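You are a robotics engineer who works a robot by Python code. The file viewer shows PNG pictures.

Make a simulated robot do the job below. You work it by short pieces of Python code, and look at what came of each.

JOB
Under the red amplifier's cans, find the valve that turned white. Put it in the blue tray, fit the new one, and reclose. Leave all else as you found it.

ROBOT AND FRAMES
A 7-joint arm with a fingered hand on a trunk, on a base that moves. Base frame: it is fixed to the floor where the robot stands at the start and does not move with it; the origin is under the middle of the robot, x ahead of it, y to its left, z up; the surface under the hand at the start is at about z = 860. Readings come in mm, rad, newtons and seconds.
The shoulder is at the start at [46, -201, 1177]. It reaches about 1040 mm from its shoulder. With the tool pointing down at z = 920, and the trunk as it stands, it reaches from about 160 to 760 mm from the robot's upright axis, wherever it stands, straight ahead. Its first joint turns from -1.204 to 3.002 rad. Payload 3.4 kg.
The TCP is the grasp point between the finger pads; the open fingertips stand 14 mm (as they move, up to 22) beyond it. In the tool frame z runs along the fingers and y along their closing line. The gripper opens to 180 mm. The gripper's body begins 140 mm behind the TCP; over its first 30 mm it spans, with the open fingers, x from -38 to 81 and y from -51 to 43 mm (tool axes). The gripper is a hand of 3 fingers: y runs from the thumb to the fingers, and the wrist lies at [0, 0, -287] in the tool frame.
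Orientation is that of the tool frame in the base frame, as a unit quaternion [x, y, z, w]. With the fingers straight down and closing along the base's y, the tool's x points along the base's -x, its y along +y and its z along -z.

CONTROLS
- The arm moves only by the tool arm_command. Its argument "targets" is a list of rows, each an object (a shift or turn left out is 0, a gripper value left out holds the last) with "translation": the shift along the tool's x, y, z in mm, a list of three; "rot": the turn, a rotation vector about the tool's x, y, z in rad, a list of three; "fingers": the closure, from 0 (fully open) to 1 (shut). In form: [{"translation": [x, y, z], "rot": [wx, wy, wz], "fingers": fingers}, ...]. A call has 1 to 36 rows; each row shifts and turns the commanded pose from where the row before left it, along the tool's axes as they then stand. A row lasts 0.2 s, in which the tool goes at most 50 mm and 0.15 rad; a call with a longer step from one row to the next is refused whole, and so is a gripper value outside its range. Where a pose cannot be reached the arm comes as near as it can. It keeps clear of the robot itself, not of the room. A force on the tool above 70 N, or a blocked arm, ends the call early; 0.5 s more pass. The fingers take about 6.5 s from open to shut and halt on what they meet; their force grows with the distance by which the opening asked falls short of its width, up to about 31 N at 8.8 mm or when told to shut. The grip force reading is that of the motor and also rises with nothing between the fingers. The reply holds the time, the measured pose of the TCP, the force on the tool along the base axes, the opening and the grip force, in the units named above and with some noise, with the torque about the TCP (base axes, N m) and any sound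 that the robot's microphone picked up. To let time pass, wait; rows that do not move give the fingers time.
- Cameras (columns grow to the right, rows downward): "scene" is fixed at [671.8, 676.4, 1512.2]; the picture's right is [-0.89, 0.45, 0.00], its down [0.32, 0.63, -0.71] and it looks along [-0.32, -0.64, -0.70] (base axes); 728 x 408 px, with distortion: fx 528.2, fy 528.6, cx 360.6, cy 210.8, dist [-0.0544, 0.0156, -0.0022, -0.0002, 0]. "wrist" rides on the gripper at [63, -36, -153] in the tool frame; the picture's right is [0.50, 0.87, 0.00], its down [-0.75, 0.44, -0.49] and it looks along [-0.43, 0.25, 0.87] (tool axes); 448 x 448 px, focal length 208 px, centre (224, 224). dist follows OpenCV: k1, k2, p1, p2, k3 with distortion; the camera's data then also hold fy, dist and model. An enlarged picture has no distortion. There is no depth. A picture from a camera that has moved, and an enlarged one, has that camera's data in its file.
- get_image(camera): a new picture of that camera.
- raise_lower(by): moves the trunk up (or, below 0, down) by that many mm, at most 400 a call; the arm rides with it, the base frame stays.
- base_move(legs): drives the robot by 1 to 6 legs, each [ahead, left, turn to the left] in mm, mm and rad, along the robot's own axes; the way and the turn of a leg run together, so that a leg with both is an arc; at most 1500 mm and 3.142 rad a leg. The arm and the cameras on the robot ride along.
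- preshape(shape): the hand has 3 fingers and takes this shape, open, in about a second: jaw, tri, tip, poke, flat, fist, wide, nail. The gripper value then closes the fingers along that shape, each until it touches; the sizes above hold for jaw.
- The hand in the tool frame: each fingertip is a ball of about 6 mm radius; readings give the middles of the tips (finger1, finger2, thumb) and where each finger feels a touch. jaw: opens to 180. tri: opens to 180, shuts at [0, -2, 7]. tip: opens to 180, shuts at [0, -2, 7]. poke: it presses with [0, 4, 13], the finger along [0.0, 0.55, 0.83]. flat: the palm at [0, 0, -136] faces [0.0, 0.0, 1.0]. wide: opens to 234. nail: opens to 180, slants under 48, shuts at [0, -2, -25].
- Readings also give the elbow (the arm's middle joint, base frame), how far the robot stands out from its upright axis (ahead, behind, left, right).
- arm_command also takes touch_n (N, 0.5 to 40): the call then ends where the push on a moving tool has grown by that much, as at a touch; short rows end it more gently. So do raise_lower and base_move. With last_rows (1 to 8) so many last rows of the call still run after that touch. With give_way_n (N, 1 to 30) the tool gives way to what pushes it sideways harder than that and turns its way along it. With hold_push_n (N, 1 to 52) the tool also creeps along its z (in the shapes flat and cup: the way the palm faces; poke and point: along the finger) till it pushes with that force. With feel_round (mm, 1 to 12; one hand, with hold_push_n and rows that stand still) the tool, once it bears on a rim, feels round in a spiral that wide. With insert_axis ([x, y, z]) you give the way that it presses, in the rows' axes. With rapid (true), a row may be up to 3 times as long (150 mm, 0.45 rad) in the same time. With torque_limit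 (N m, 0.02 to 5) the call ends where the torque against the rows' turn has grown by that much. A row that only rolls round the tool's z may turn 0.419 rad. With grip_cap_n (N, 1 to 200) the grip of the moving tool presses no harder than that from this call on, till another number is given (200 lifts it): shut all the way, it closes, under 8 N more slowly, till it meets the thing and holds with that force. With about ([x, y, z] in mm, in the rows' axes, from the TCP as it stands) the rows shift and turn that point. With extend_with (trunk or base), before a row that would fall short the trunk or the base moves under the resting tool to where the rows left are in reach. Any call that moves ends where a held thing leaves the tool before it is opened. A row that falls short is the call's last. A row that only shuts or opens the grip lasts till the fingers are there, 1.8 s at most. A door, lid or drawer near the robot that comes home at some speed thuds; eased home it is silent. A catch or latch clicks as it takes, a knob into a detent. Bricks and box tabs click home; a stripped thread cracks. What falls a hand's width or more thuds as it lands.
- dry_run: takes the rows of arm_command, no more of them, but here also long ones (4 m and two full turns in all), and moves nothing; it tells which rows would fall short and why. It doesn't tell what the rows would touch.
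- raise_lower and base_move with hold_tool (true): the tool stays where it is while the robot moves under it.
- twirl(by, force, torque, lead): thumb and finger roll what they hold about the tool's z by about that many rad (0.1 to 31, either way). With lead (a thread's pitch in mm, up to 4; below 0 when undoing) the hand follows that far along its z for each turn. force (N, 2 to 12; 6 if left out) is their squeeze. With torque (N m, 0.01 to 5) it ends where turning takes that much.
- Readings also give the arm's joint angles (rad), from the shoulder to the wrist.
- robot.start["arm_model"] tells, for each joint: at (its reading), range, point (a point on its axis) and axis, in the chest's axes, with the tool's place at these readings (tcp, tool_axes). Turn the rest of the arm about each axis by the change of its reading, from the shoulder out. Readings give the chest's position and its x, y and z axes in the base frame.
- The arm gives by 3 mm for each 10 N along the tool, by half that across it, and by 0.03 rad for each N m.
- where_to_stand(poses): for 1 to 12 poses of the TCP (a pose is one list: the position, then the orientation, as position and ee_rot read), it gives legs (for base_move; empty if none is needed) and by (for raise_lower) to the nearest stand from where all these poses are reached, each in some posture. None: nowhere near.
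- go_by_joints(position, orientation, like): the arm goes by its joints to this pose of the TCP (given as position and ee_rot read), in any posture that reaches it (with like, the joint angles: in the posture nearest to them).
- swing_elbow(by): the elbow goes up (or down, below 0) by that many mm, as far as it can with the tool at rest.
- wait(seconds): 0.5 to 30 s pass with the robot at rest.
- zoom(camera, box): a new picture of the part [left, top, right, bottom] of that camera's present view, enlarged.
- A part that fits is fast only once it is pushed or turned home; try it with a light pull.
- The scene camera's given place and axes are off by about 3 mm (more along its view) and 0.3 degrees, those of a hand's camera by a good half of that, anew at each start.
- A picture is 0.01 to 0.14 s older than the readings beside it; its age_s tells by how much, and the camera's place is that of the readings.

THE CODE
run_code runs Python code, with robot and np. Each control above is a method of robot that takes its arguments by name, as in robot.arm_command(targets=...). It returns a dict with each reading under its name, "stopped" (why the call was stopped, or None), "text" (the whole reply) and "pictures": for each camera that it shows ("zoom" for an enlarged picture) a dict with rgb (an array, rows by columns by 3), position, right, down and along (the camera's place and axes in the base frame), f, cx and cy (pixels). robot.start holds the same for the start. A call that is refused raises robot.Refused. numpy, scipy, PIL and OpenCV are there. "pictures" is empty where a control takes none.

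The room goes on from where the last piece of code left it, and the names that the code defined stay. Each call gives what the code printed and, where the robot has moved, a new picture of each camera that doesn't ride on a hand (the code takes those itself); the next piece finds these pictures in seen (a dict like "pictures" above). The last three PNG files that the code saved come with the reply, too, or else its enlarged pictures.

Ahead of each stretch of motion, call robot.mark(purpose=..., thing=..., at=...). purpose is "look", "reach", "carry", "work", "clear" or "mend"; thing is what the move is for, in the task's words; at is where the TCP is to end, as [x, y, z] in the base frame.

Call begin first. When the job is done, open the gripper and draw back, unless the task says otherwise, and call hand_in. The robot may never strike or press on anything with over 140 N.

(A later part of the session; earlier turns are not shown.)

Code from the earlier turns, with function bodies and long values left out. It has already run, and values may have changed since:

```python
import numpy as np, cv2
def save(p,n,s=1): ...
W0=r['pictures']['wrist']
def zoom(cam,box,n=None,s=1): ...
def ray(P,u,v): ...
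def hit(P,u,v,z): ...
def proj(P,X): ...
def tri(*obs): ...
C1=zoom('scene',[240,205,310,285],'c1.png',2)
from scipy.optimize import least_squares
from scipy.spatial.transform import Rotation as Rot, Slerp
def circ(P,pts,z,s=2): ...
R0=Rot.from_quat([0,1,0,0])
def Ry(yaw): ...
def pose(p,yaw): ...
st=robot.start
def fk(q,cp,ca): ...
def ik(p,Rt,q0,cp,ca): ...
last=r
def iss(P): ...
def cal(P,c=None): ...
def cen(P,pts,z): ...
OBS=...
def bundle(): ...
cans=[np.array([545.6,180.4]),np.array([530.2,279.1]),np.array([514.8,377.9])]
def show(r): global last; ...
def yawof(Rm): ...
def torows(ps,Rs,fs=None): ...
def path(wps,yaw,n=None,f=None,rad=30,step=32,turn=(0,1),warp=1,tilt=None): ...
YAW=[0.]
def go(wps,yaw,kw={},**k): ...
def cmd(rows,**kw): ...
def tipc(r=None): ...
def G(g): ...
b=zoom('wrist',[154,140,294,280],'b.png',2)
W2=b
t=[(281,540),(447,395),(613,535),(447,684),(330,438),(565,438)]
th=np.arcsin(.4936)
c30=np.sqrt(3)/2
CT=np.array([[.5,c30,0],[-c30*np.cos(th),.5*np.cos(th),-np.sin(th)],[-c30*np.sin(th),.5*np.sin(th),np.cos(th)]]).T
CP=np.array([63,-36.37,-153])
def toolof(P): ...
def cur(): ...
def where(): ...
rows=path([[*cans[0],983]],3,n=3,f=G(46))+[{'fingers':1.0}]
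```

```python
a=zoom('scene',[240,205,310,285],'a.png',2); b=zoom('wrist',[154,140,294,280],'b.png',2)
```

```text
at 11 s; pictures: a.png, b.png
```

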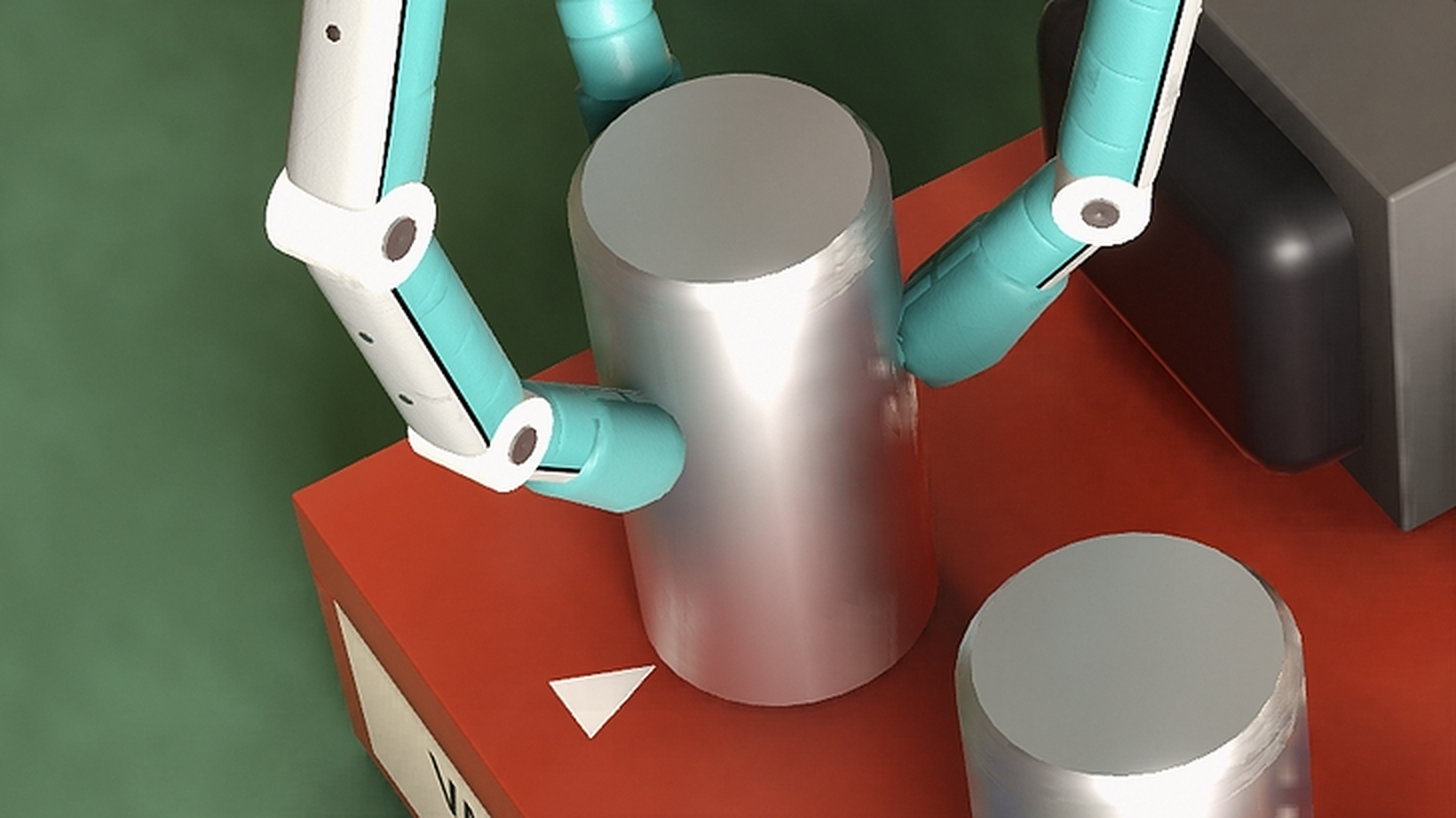

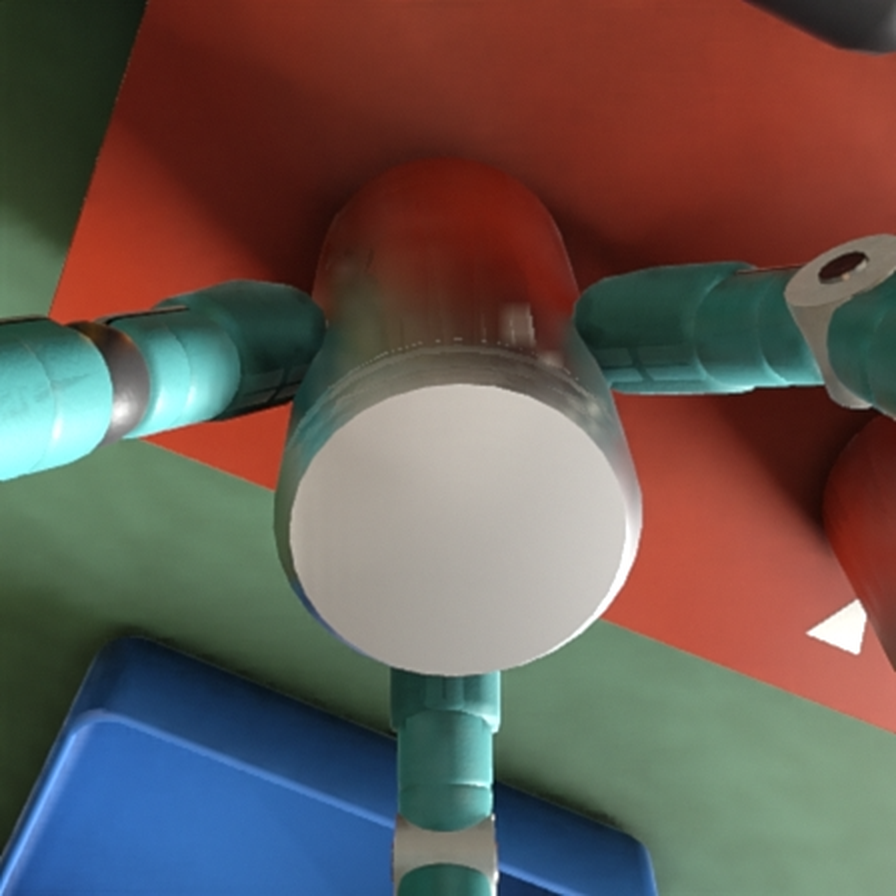

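```python
g1=where()
robot.mark(purpose='work',thing='first can, lifted to see its valve',at=[g1[0],g1[1],g1[2]+80])
go([[g1[0]+.3,g1[1]-.5,g1[2]+80]],3,n=8,warp=1.3); where()
a=zoom('scene',[225,165,325,285],'a.png',2); V1=zoom('scene',[245,215,315,280],'c.png',2); b=zoom('wrist',[154,110,294,250],'b.png',2)
```

```text
TCP [545.3  180.79 983.7 ] ypr [ 3.2   0.1  -0.13] tips c [0.8  1.92 5.57] 24.46 [544.38 182.64 978.13]
time_s: 12.8 | position: [545.7, 180.1, 1063.1] | ee_rot: [-0.029, 1.0, 0.002, 0.002] | contact_force: [-0.7, 0.8, -0.6] | torque: [-0.02, -0.01, 0.01] | finger_gap: 41.0 | grip_force: 25.2 | fingertips: [[22.7, 12.8, 5.8], [-19.7, 12.1, 5.2], [-0.6, -22.5, 5.0]] | touch: [[19.2, 11.0, 6.0], [-17.2, 11.0, 6.0], [-0.2, -20.4, 6.0]] | joint angles: [1.953, 0.564, -1.527, 1.595, -1.318, 1.749, 2.578] | joints allow a turn about the tool's z of: [0.524, -5.585]
TCP [ 546.04  181.67 1062.28] ypr [ 3.26 -0.19  0.25] tips c [1.68 1.33 5.33] 23.94 [ 544.3   182.92 1056.95]
at 13 s; pictures: scene, a.png, c.png, b.png
```

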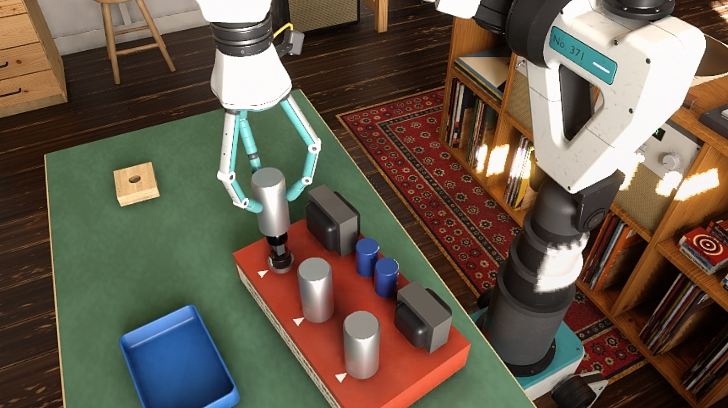

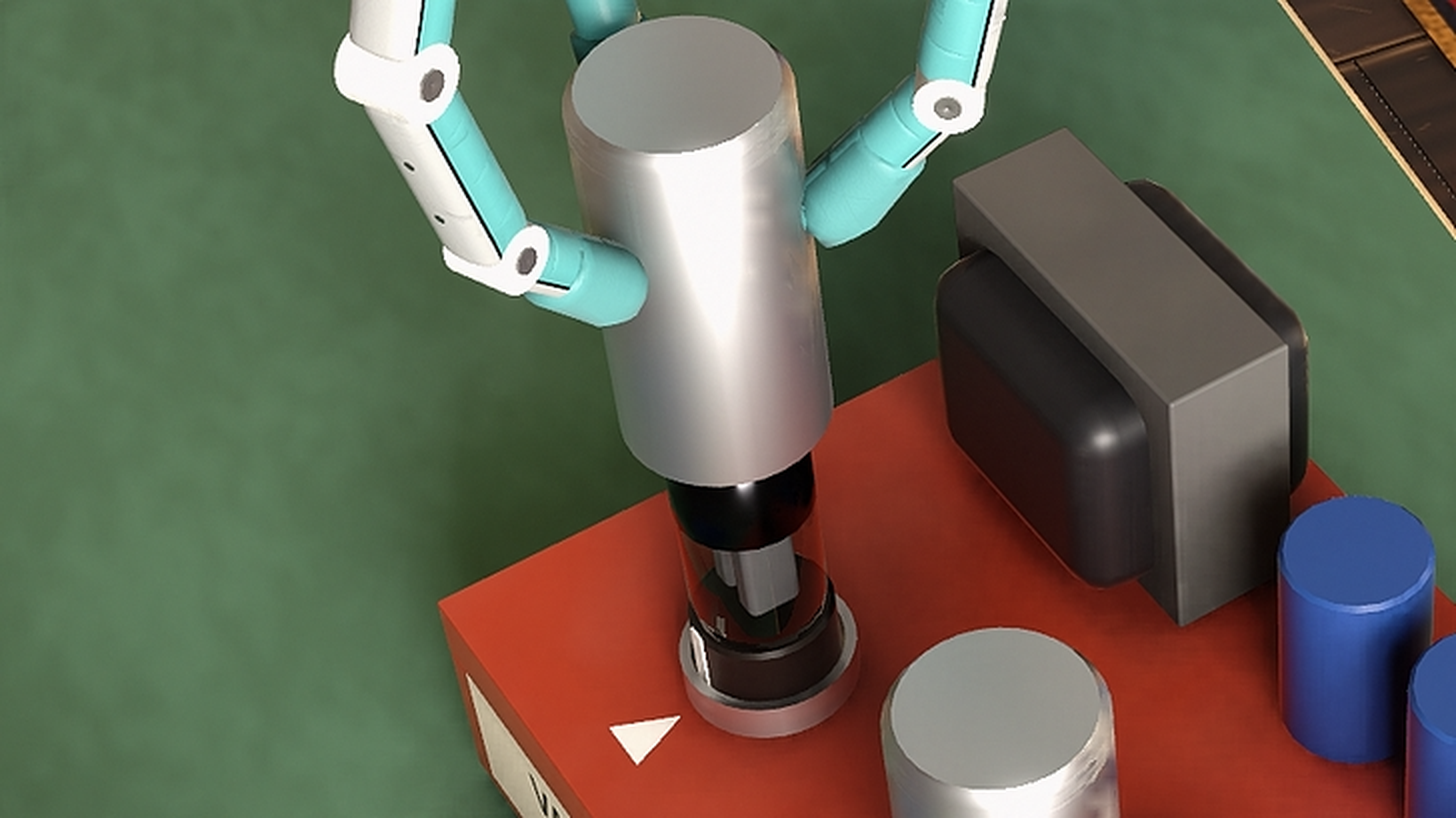

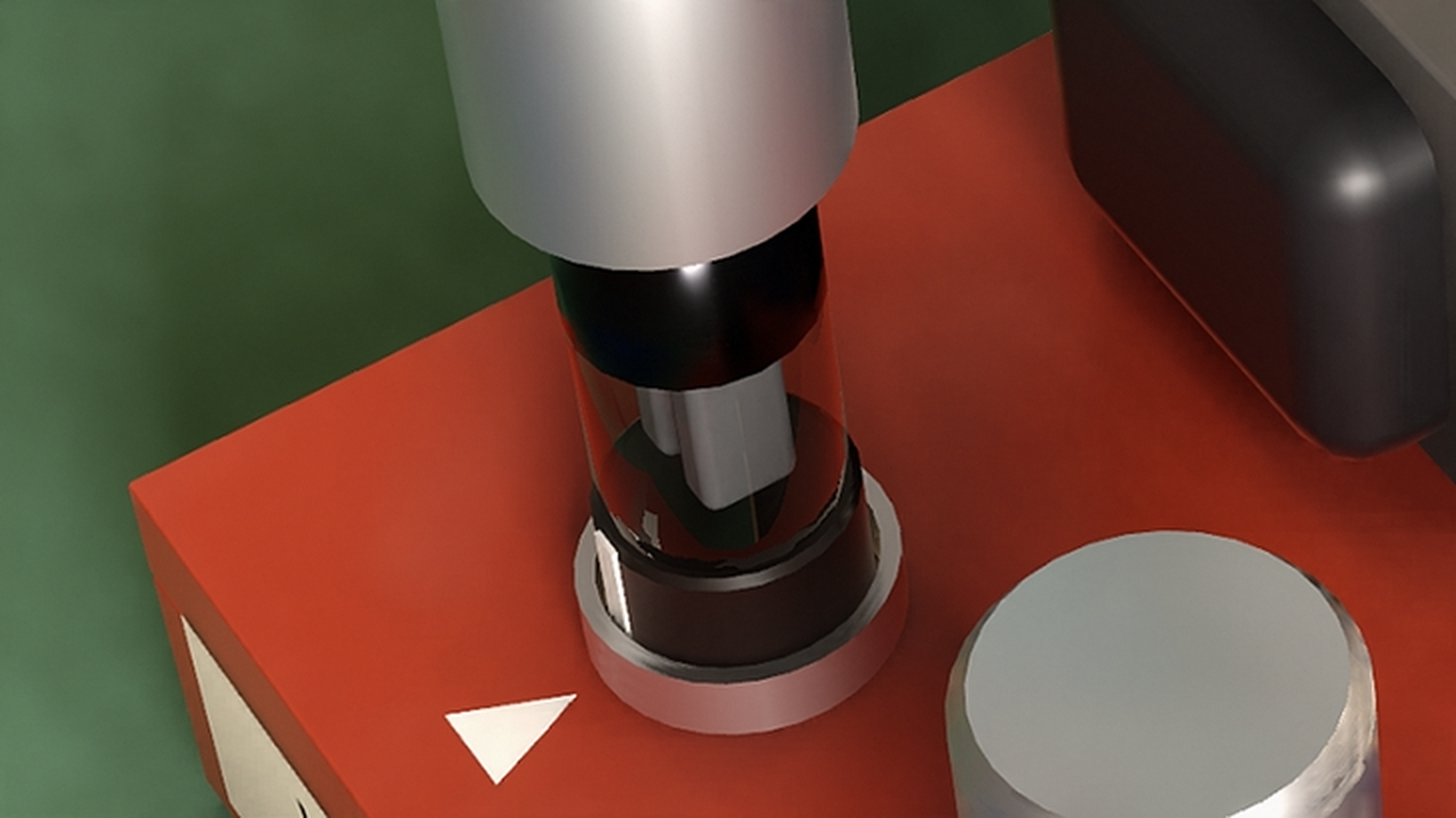

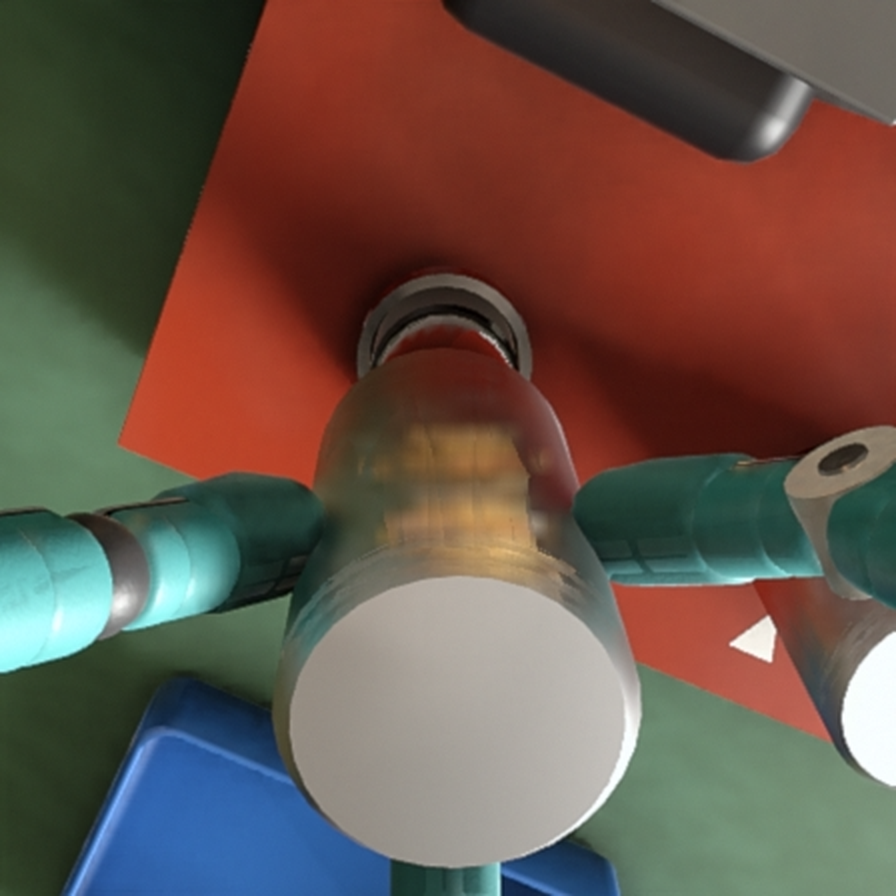

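```python
ZD=919.1
print('collar foot',circ(cal(V1),[(590,660),(640,715),(735,735),(830,708),(890,660),(908,610)],ZD))
for z in (927,928,929,930): print('collar top',z,circ(cal(V1),[(575,575),(600,640),(720,684),(830,655),(885,605),(902,545)],z))
print('can foot',circ(cal(V1),[(474,190),(530,245),(645,270),(760,243),(830,190),(857,140)],998.4))
robot.mark(purpose='carry',thing='first can, back on its valve',at=[g1[0],g1[1],g1[2]-1])
go([[g1[0],g1[1],g1[2]+14]],3.2,n=7); where()
a=zoom('scene',[245,215,315,280],'a.png',2)
```

```text
collar foot [545.7  180.23  18.93   0.14]
collar top 927 [545.41 179.46  18.83   0.09]
collar top 928 [545.62 180.31  18.8    0.09]
collar top 929 [545.83 181.16  18.76   0.09]
collar top 930 [546.03 182.01  18.73   0.09]
can foot [545.73 179.06  21.33   0.02]
time_s: 14.6 | position: [545.7, 178.2, 998.5] | ee_rot: [-0.028, 1.0, -0.001, 0.0] | contact_force: [0.1, 0.4, -1.0] | torque: [0.02, 0.02, -0.01] | finger_gap: 41.7 | grip_force: 25.5 | fingertips: [[22.7, 12.8, 5.8], [-19.7, 12.1, 5.2], [-0.6, -22.5, 5.0]] | touch: [[19.2, 10.9, 6.2], [-18.1, 10.6, 5.9], [0.5, -20.1, 6.2]] | joint angles: [1.866, 0.583, -1.567, 1.653, -1.391, 1.669, 2.595] | joints allow a turn about the tool's z of: [0.349, -5.585]
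TCP [544.86 179.11 998.33] ypr [ 3.22  0.15 -0.16] tips c [1.68 1.33 5.33] 23.94 [543.09 180.33 992.99]
at 15 s; pictures: scene, a.png
```

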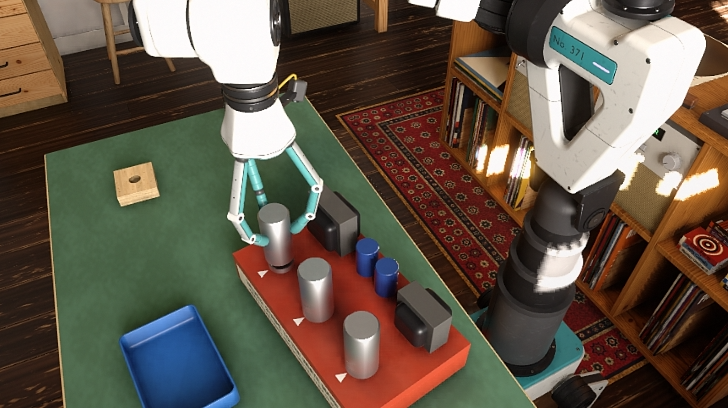

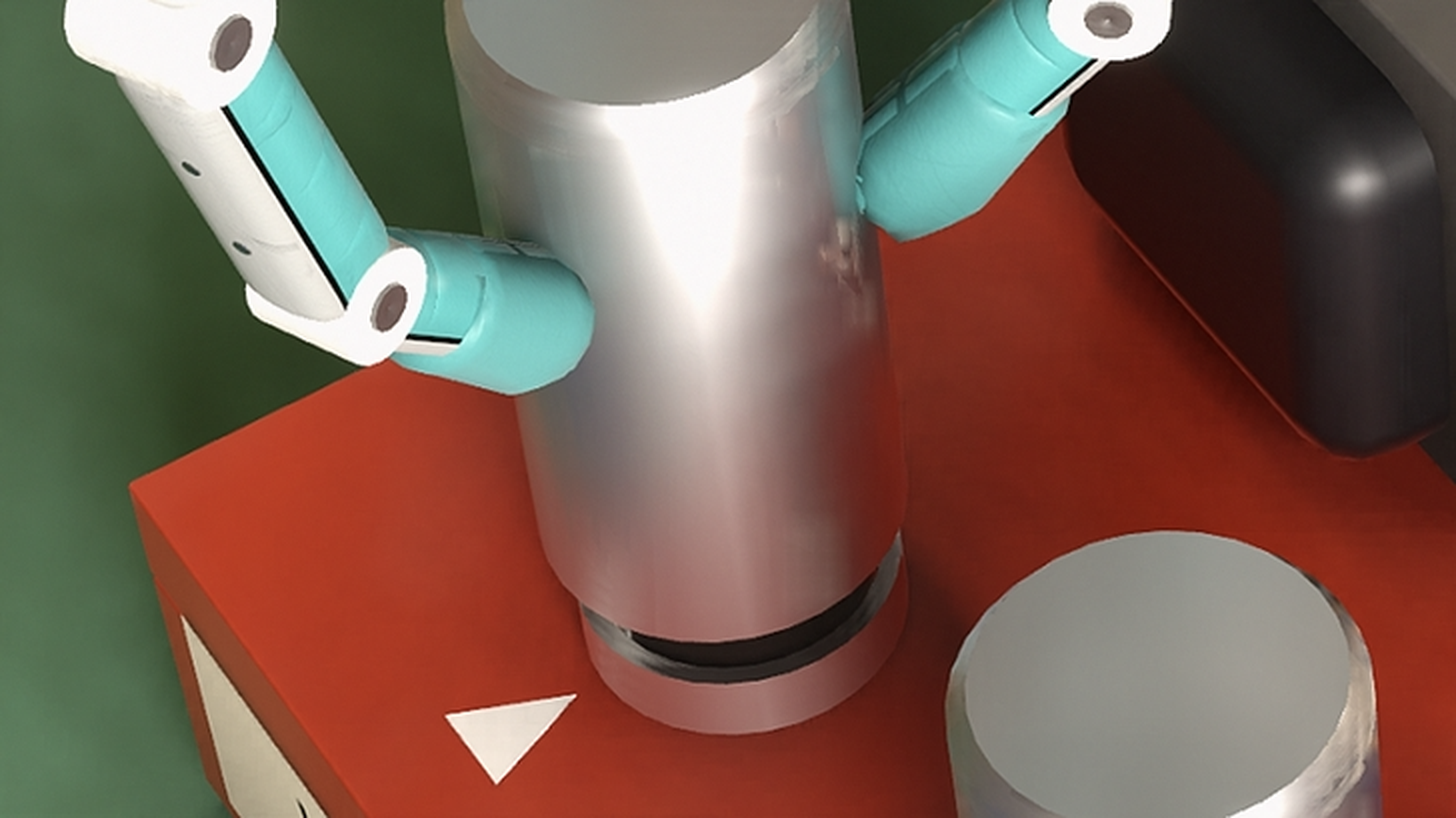

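```python
print('can foot',circ(cal(a),[(548,565),(600,617),(720,642),(830,610),(885,562),(906,510)],934.4))
def cmdpos(dz=0):
    _,Rm=cur(); T=np.array(last['fingertips']).mean(0); out=[]
    for k in np.arange(-.4,.41,.2):
        d=robot.dry_run(targets=[{'translation':[k,k,k+dz]}])
        key=[x for x in d if x.startswith('fingertips')][0]
        out.append(np.array(d[key]).mean(0)-Rm.apply(T))
    return np.mean(out,0)
print(cmdpos()); where()
```

```text
can foot [545.33 176.92  21.23   0.14]
[544.92 178.66 998.  ]
TCP [544.86 179.11 998.33] ypr [ 3.22  0.15 -0.16] tips c [1.68 1.33 5.33] 23.94 [543.09 180.33 992.99]
at 15 s; pictures: scene
```

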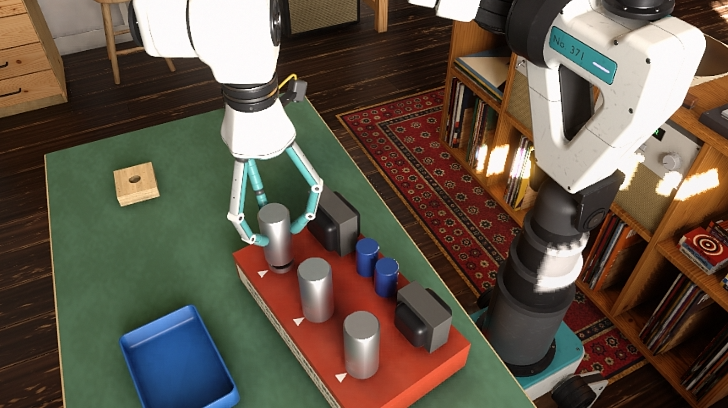

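```python
def fitcyl(obs,x0):
    # x0: point on axis at h=0; obs: (P,kind,h,r,pts)
    def f(x):
        ax=np.array([x[3],x[4],1]);ax/=np.linalg.norm(ax);res=[]
        for P,kind,h,r,pts in obs:
            Q=cal(P)
            for u,v in pts:
                o,d=ray(Q,u/2,v/2)
                if kind=='rim':
                    c=x[:3]+ax*h; X=o+d*((c-o)@ax)/(d@ax); res.append(np.linalg.norm(X-c)-r)
                else:
                    n=np.cross(d,ax); res.append(abs((x[:3]-o)@n)/np.linalg.norm(n)-r)
        return res
    s=least_squares(f,np.r_[x0,0,0],x_scale=[1,1,1,.01,.01]); print('foot',s.x[:3],'lean deg',np.degrees(s.x[3:]),'rms',np.sqrt(np.mean(s.fun**2))); return s.x
b=zoom('wrist',[154,140,294,280],'b.png',2)
x=fitcyl([(a,'rim',0,21.25,[(548,565),(600,617),(720,642),(830,610),(885,562),(906,510)]),(a,'rim',86,19,[(465,15),(520,80),(625,105),(740,75),(800,20)]),
(a,'sil',0,21.25,[(455,100),(478,210),(528,460),(858,80),(893,330)]),
(b,'rim',86,19,[(290,533),(626,528),(458,384),(458,675)])],[545,177,934])
```

```text
foot [545.52 177.76 935.82] lean deg [-0.25  1.35] rms 0.4058681249536611
at 15 s; pictures: b.png
```

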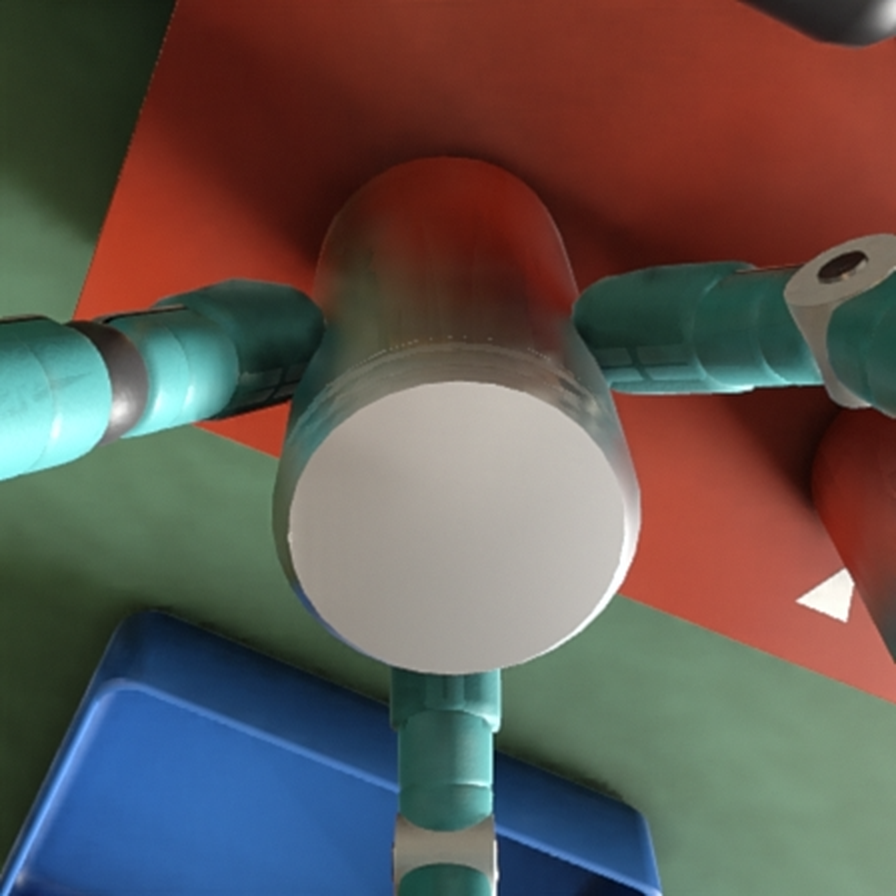

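```python
def rel(d,n=1,rv=(0,0,0),f=None):
    _,Rm=cur(); row={'translation':[float(x) for x in Rm.inv().apply(np.array(d,float)/n)],'rot':[float(x) for x in Rm.inv().apply(np.radians(np.array(rv,float))/n)]}
    if f is not None: row['fingers']=float(f)
    return [dict(row) for _ in range(n)]
robot.mark(purpose='work',thing='first can, pressed till it clicks',at=[545.3,180.6,981])
cmd(rel([0.3,1.6,-3],2,rv=(1.1,.2,0))+rel([0,0,-16],6),touch_n=12); where()
a=zoom('scene',[240,205,310,285],'a.png',2)
```

```text
time_s: 16.6 | position: [545.5, 179.8, 981.7] | ee_rot: [-0.023, 1.0, 0.009, 0.0] | contact_force: [0.5, -2.0, 5.4] | torque: [0.0, 0.01, 0.02] | finger_gap: 41.4 | grip_force: 25.5 | fingertips: [[20.7, 12.9, 5.6], [-20.9, 11.4, 6.1], [-0.6, -22.5, 5.0]] | touch: [[18.7, 10.5, 5.8], [-18.2, 11.2, 6.0], [0.1, -19.6, 5.8]] | joint angles: [1.836, 0.595, -1.571, 1.667, -1.408, 1.632, 2.604] | joints allow a turn about the tool's z of: [0.349, -5.585] | heard: snap
TCP [545.55 180.22 980.59] ypr [2.78 0.26 0.95] tips c [0.3  1.07 5.57] 23.58 [545.18 181.37 975.05]
at 17 s; pictures: scene, a.png
```

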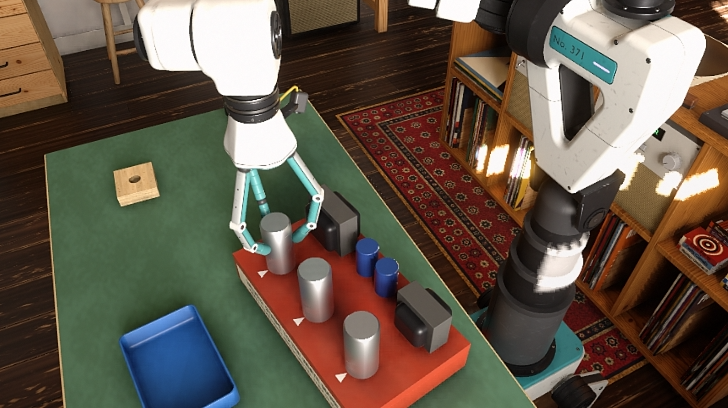

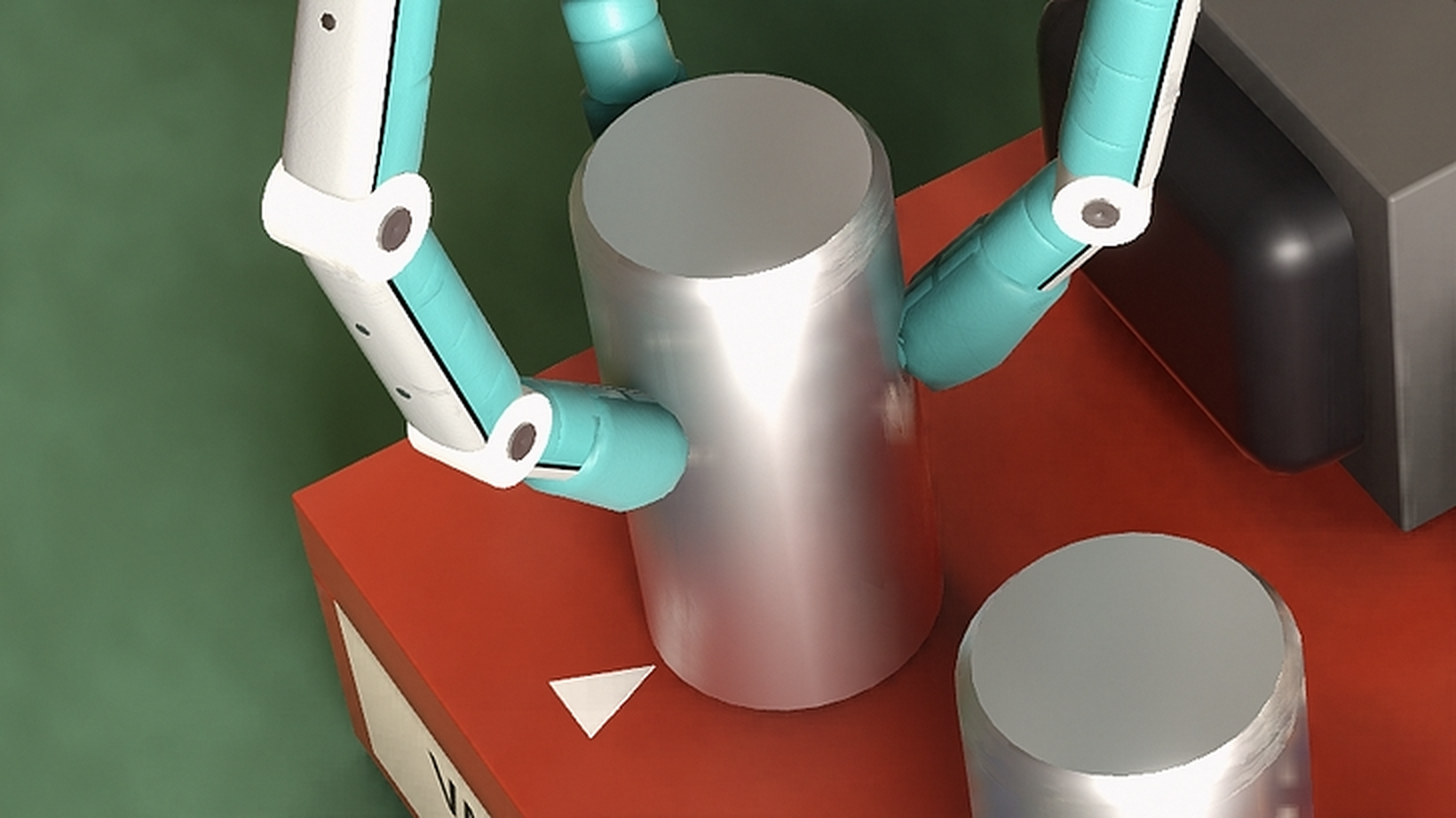

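```python
print(cmdpos())
STILL=[{'translation':[0,0,0]}]*3
cmd(rel([0,-.2,2.5],2)+STILL); where()
```

```text
[544.72 180.7  979.02]
time_s: 17.6 | position: [545.6, 179.6, 981.9] | ee_rot: [-0.023, 1.0, 0.009, -0.001] | contact_force: [2.5, -0.2, 1.7] | mean force: [1.71, -0.66, 2.13] | torque: [-0.01, -0.01, 0.03] | finger_gap: 41.4 | grip_force: 25.1 | fingertips: [[20.7, 12.9, 5.6], [-20.9, 11.4, 6.1], [-0.6, -22.5, 5.0]] | touch: [[19.2, 10.8, 5.4], [-18.6, 11.0, 5.9], [-0.2, -19.2, 5.4]] | joint angles: [1.836, 0.595, -1.571, 1.667, -1.407, 1.634, 2.604] | joints allow a turn about the tool's z of: [0.349, -5.585]
TCP [545.62 180.   980.7 ] ypr [2.79 0.35 0.94] tips c [0.3  1.07 5.57] 23.58 [545.24 181.14 975.15]
at 18 s; pictures: scene
```

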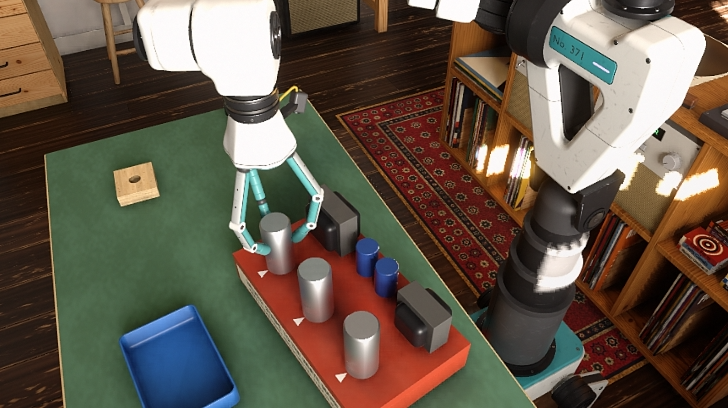

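```python
print(cmdpos())
cmd(rel([.3,0,2.0],2)+STILL); where(); print(cmdpos())
```

```text
[544.8  180.5  981.62]
time_s: 18.7 | position: [545.7, 179.7, 982.1] | ee_rot: [-0.023, 1.0, 0.009, -0.002] | contact_force: [0.6, -1.6, -0.8] | mean force: [0.99, -1.23, -0.02] | torque: [-0.01, -0.01, -0.03] | finger_gap: 41.4 | grip_force: 25.3 | fingertips: [[22.1, 12.6, 6.3], [-20.8, 12.4, 5.6], [0.5, -24.0, 6.1]] | touch: [[19.4, 11.0, 6.1], [-18.0, 11.3, 5.3], [0.0, -20.5, 6.6]] | joint angles: [1.838, 0.593, -1.571, 1.665, -1.407, 1.635, 2.604] | joints allow a turn about the tool's z of: [0.349, -5.585]
TCP [545.37 180.21 981.5 ] ypr [2.78 0.26 0.95] tips c [0.71 0.55 6.  ] 24.55 [544.61 180.83 975.51]
[545.18 180.46 983.72]
at 19 s; pictures: scene
```

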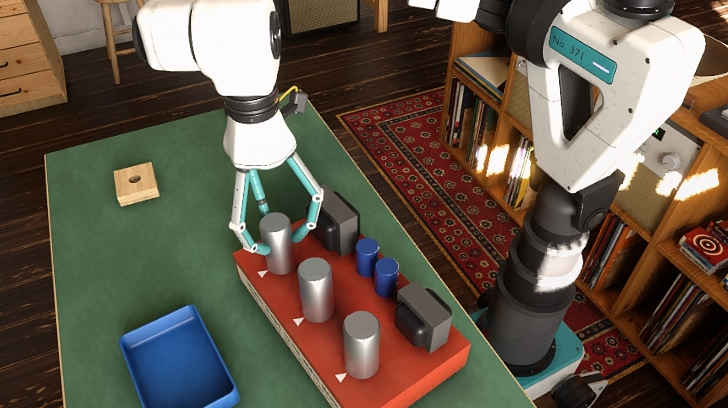

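```python
cmd(rel([0,0,2.0],1)+STILL); where()
a=zoom('scene',[240,205,310,285]); save(np.hstack([C1['rgb'][:,250:500],a['rgb'][:,250:500]]),'a.png',2)
```

```text
time_s: 20.0 | position: [545.2, 180.0, 985.2] | ee_rot: [-0.024, 1.0, 0.009, -0.003] | contact_force: [1.1, 1.1, -0.3] | mean force: [0.78, 0.0, -2.81] | torque: [-0.03, 0.02, 0.01] | finger_gap: 41.2 | grip_force: 25.0 | fingertips: [[21.7, 12.2, 5.9], [-20.8, 12.4, 5.6], [0.5, -24.0, 6.1]] | touch: [[19.0, 10.4, 6.0], [-17.5, 12.0, 6.1], [1.0, -20.4, 5.4]] | joint angles: [1.841, 0.595, -1.567, 1.665, -1.401, 1.639, 2.604] | joints allow a turn about the tool's z of: [0.349, -5.585] | heard: pop
TCP [545.06 180.37 985.07] ypr [2.78 0.26 1.05] tips c [0.39 0.37 5.87] 24.37 [544.62 180.83 979.21]
at 20 s; pictures: scene, a.png
```

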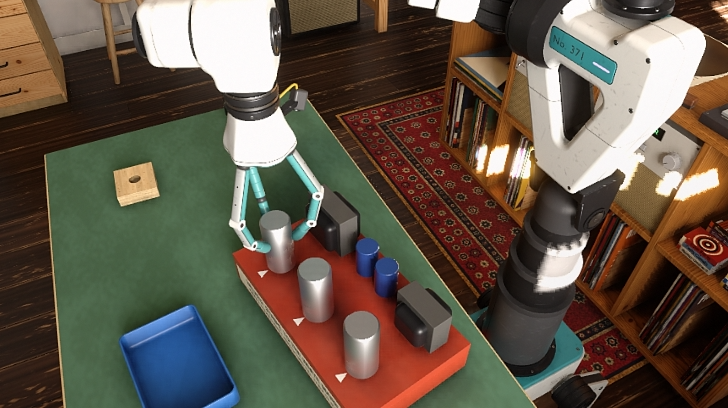

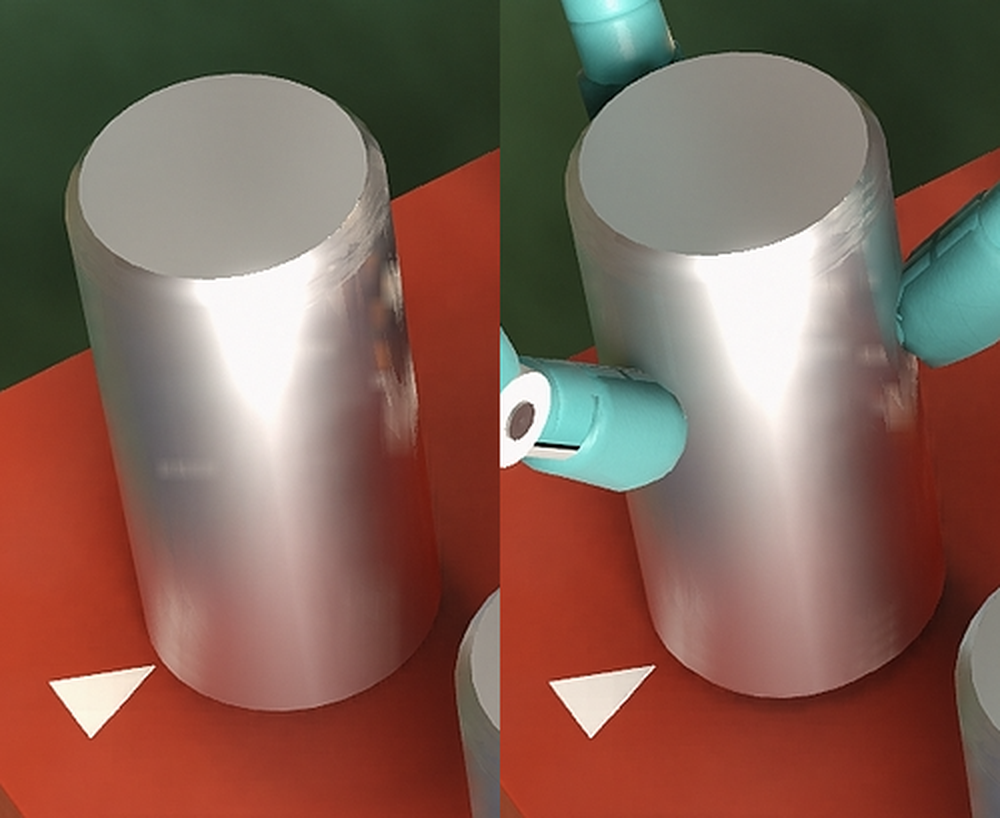

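```python
robot.mark(purpose='mend',thing='first can, pressed home again',at=[545.3,180.4,980])
cmd(rel([0.2,0,9],2)+STILL[:1]+rel([0,0,-16],6),touch_n=14); where()
a=zoom('scene',[240,205,310,285]); save(np.hstack([C1['rgb'][:,250:500],a['rgb'][:,250:500]]),'a.png',2)
```

```text
time_s: 22.1 | position: [545.8, 181.1, 981.9] | ee_rot: [-0.023, 1.0, 0.01, -0.001] | contact_force: [0.1, -1.2, 7.3] | torque: [-0.09, 0.06, -0.02] | finger_gap: 41.7 | grip_force: 24.7 | fingertips: [[21.7, 12.2, 5.9], [-20.8, 12.4, 5.6], [0.5, -24.0, 6.1]] | touch: [[19.2, 10.6, 6.3], [-17.1, 10.3, 5.6], [0.1, -20.7, 5.4]] | joint angles: [1.834, 0.593, -1.569, 1.665, -1.41, 1.634, 2.604] | joints allow a turn about the tool's z of: [0.349, -5.585] | heard: snap
TCP [546.49 181.12 980.79] ypr [2.71 0.12 1.02] tips c [0.39 0.37 5.87] 24.37 [546.06 181.58 974.94]
at 22 s; pictures: scene, a.png
```

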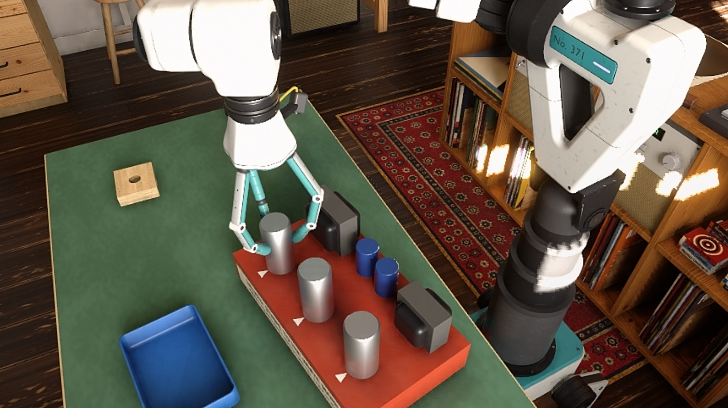

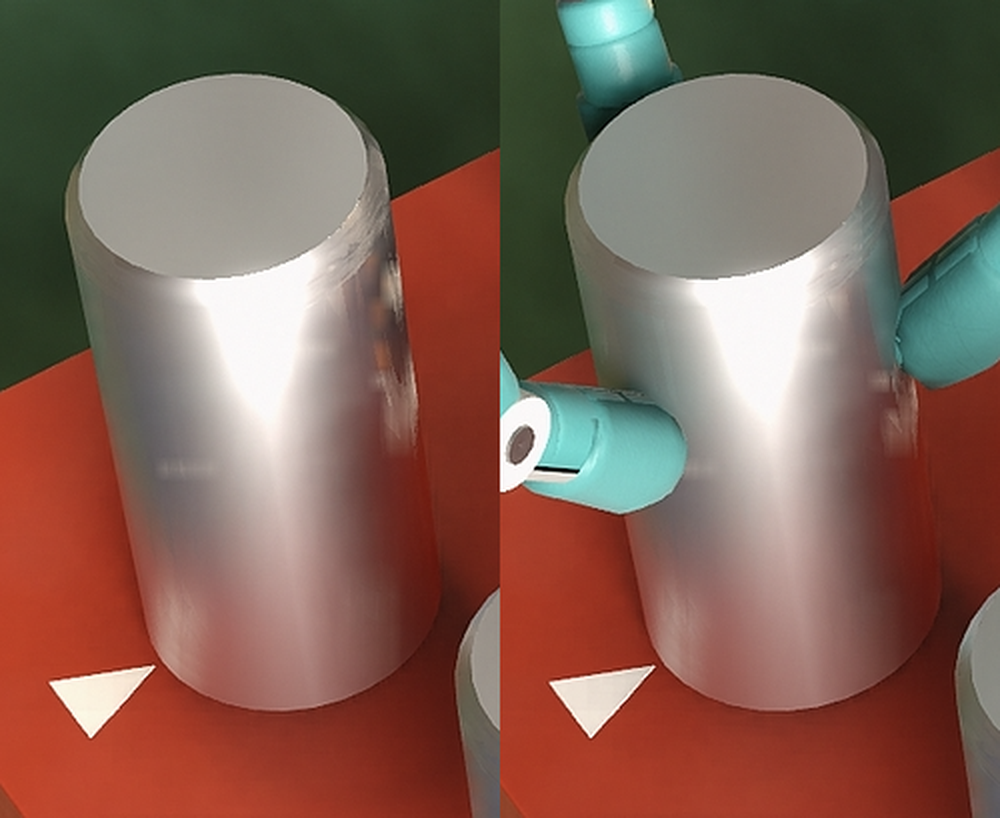

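```python
def meas(): return toolof(robot.get_image(camera='wrist')['pictures']['wrist'])
def cur():
    _,Rm=meas(); T=np.array(last['fingertips']).mean(0); out=[]
    for k in np.arange(-.4,.41,.2):
        d=robot.dry_run(targets=[{'translation':[k,k,k]}])
        key=[x for x in d if x.startswith('fingertips')][0]
        out.append(np.array(d[key]).mean(0)-Rm.apply(T))
    return np.mean(out,0),Rm
def where():
    p,Rm=meas(); ct,rr,_=tipc(); print('TCP',p,'cmd',cur()[0],'ypr',yawof(Rm),'tips c',ct,round(rr,2)); return p
def rel(d,n=1,rv=(0,0,0),f=None):
    _,Rm=meas(); row={'translation':[float(x) for x in Rm.inv().apply(np.array(d,float)/n)],'rot':[float(x) for x in Rm.inv().apply(np.radians(np.array(rv,float))/n)]}
    if f is not None: row['fingers']=float(f)
    return [dict(row) for _ in range(n)]
robot.mark(purpose='clear',thing='first can',at=[545.6,180.4,980])
cmd([{'fingers':G(58)}])
assert 'pop' not in last['text'] and last['finger_gap']>54
robot.mark(purpose='reach',thing='second can',at=[*cans[1],984])
go([[*cans[0],1046],[*cans[1],1046],[*cans[1],984]],39,rad=26,n=13,turn=(.2,.8)); where()
b=zoom('wrist',[154,140,294,280],'b.png',2)
```

```text
time_s: 24.7 | position: [545.5, 181.0, 981.7] | ee_rot: [-0.023, 1.0, 0.01, -0.002] | contact_force: [-0.2, 0.4, 0.3] | mean force: [0.53, 0.08, 0.75] | torque: [0.01, 0.01, 0.01] | finger_gap: 57.8 | grip_force: 0.1 | fingertips: [[30.0, 17.8, 7.7], [-31.2, 17.4, 6.1], [-0.3, -34.8, 6.9]] | joint angles: [1.834, 0.595, -1.567, 1.665, -1.408, 1.635, 2.604] | joints allow a turn about the tool's z of: [0.349, -5.585]
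time_s: 27.7 | position: [529.8, 280.2, 983.8] | ee_rot: [-0.334, 0.942, 0.0, -0.001] | contact_force: [-0.1, -0.3, 0.3] | torque: [0.04, 0.01, 0.01] | finger_gap: 58.0 | grip_force: 0.0 | fingertips: [[30.0, 17.8, 7.7], [-31.2, 17.4, 6.1], [-0.3, -34.8, 6.9]] | joint angles: [1.817, 0.351, -1.531, 1.574, -1.424, 1.658, 2.122] | joints allow a turn about the tool's z of: [0.873, -5.061]
TCP [529.33 279.72 982.94] cmd [529.98 278.92 984.37] ypr [39.02  0.16 -0.07] tips c [-0.49  0.33  6.9 ] 35.14
at 28 s; pictures: scene, b.png
```

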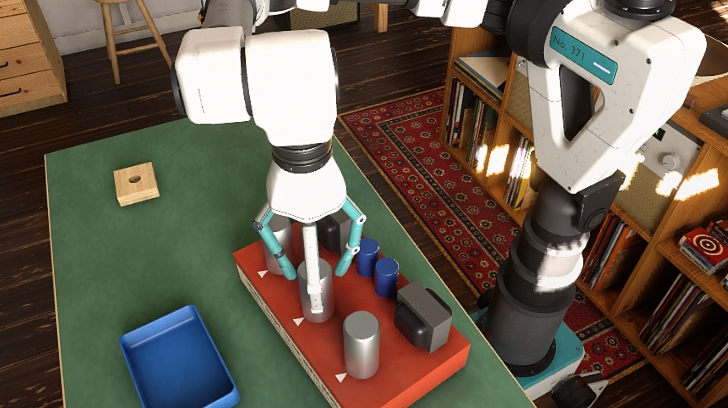

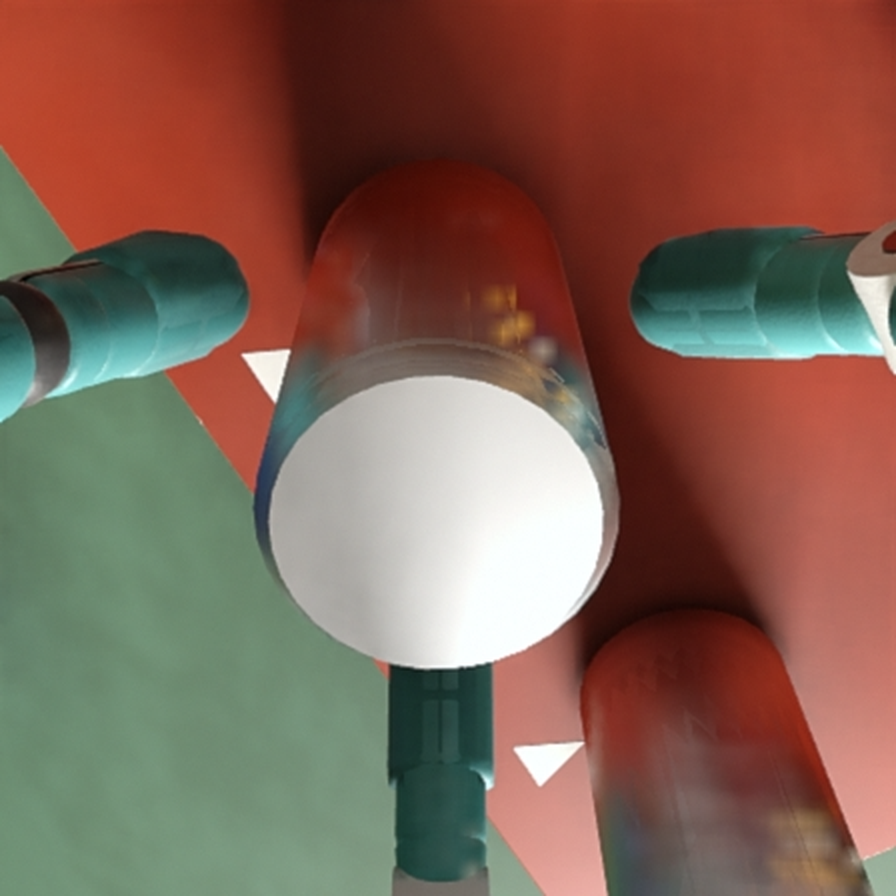

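```python
W3=b; t=[(270,520),(437,376),(603,518),(437,668),(320,419),(555,419)]
print(circ(cal(W3),t,1005.05))
OBS['top2'].append((W3,*cen(W3,t,1005))); OBS['m2a'].append((W3,241,353)); OBS['m3a'].append((W3,513,748)); OBS['m3b'].append((W3,540,786))
cmd([{'fingers':1.0}],grip_cap_n=22); g2=where()
a=zoom('scene',[280,250,350,332]); 
robot.mark(purpose='work',thing='second can, lifted to see its valve',at=[*cans[1],1063])
go([[*cans[1],1063]],39,n=8,warp=1.3); where()
V2=zoom('scene',[270,215,360,335],'a.png',2); b=zoom('wrist',[154,110,294,250],'b.png',2)
```

```text
[530.4  279.22  18.83   0.05]
time_s: 29.3 | position: [529.8, 280.5, 983.8] | ee_rot: [-0.334, 0.942, 0.0, -0.001] | contact_force: [-0.4, 0.5, 0.8] | mean force: [0.0, -0.42, 0.06] | torque: [0.0, 0.04, 0.02] | finger_gap: 40.6 | grip_force: 21.8 | fingertips: [[19.5, 12.0, 6.1], [-21.8, 13.8, 6.9], [-0.3, -23.5, 6.2]] | touch: [[17.6, 10.3, 7.3], [-20.7, 11.4, 6.3], [-1.0, -21.2, 5.6]] | joint angles: [1.817, 0.351, -1.531, 1.574, -1.424, 1.658, 2.124] | joints allow a turn about the tool's z of: [0.873, -5.061] | heard: pop
TCP [529.3  279.99 983.04] cmd [529.89 278.87 984.2 ] ypr [38.98  0.15 -0.08] tips c [-1.69  0.55  6.4 ] 24.09
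time_s: 31.8 | position: [530.5, 279.1, 1062.3] | ee_rot: [-0.335, 0.942, 0.003, 0.002] | contact_force: [-0.2, 0.3, -0.3] | torque: [0.02, -0.01, 0.02] | finger_gap: 40.6 | grip_force: 22.1 | fingertips: [[19.2, 13.6, 6.3], [-23.2, 14.6, 6.2], [-0.3, -23.5, 6.2]] | touch: [[16.0, 12.4, 6.1], [-21.3, 11.9, 7.2], [-1.1, -20.9, 6.3]] | joint angles: [1.915, 0.333, -1.464, 1.504, -1.34, 1.758, 2.096] | joints allow a turn about the tool's z of: [0.873, -5.061]
TCP [ 529.65  280.61 1061.36] cmd [ 530.21  278.18 1063.16] ypr [39.19  0.    0.3 ] tips c [-2.3   1.23  6.23] 24.81
at 32 s; pictures: scene, a.png, b.png
```

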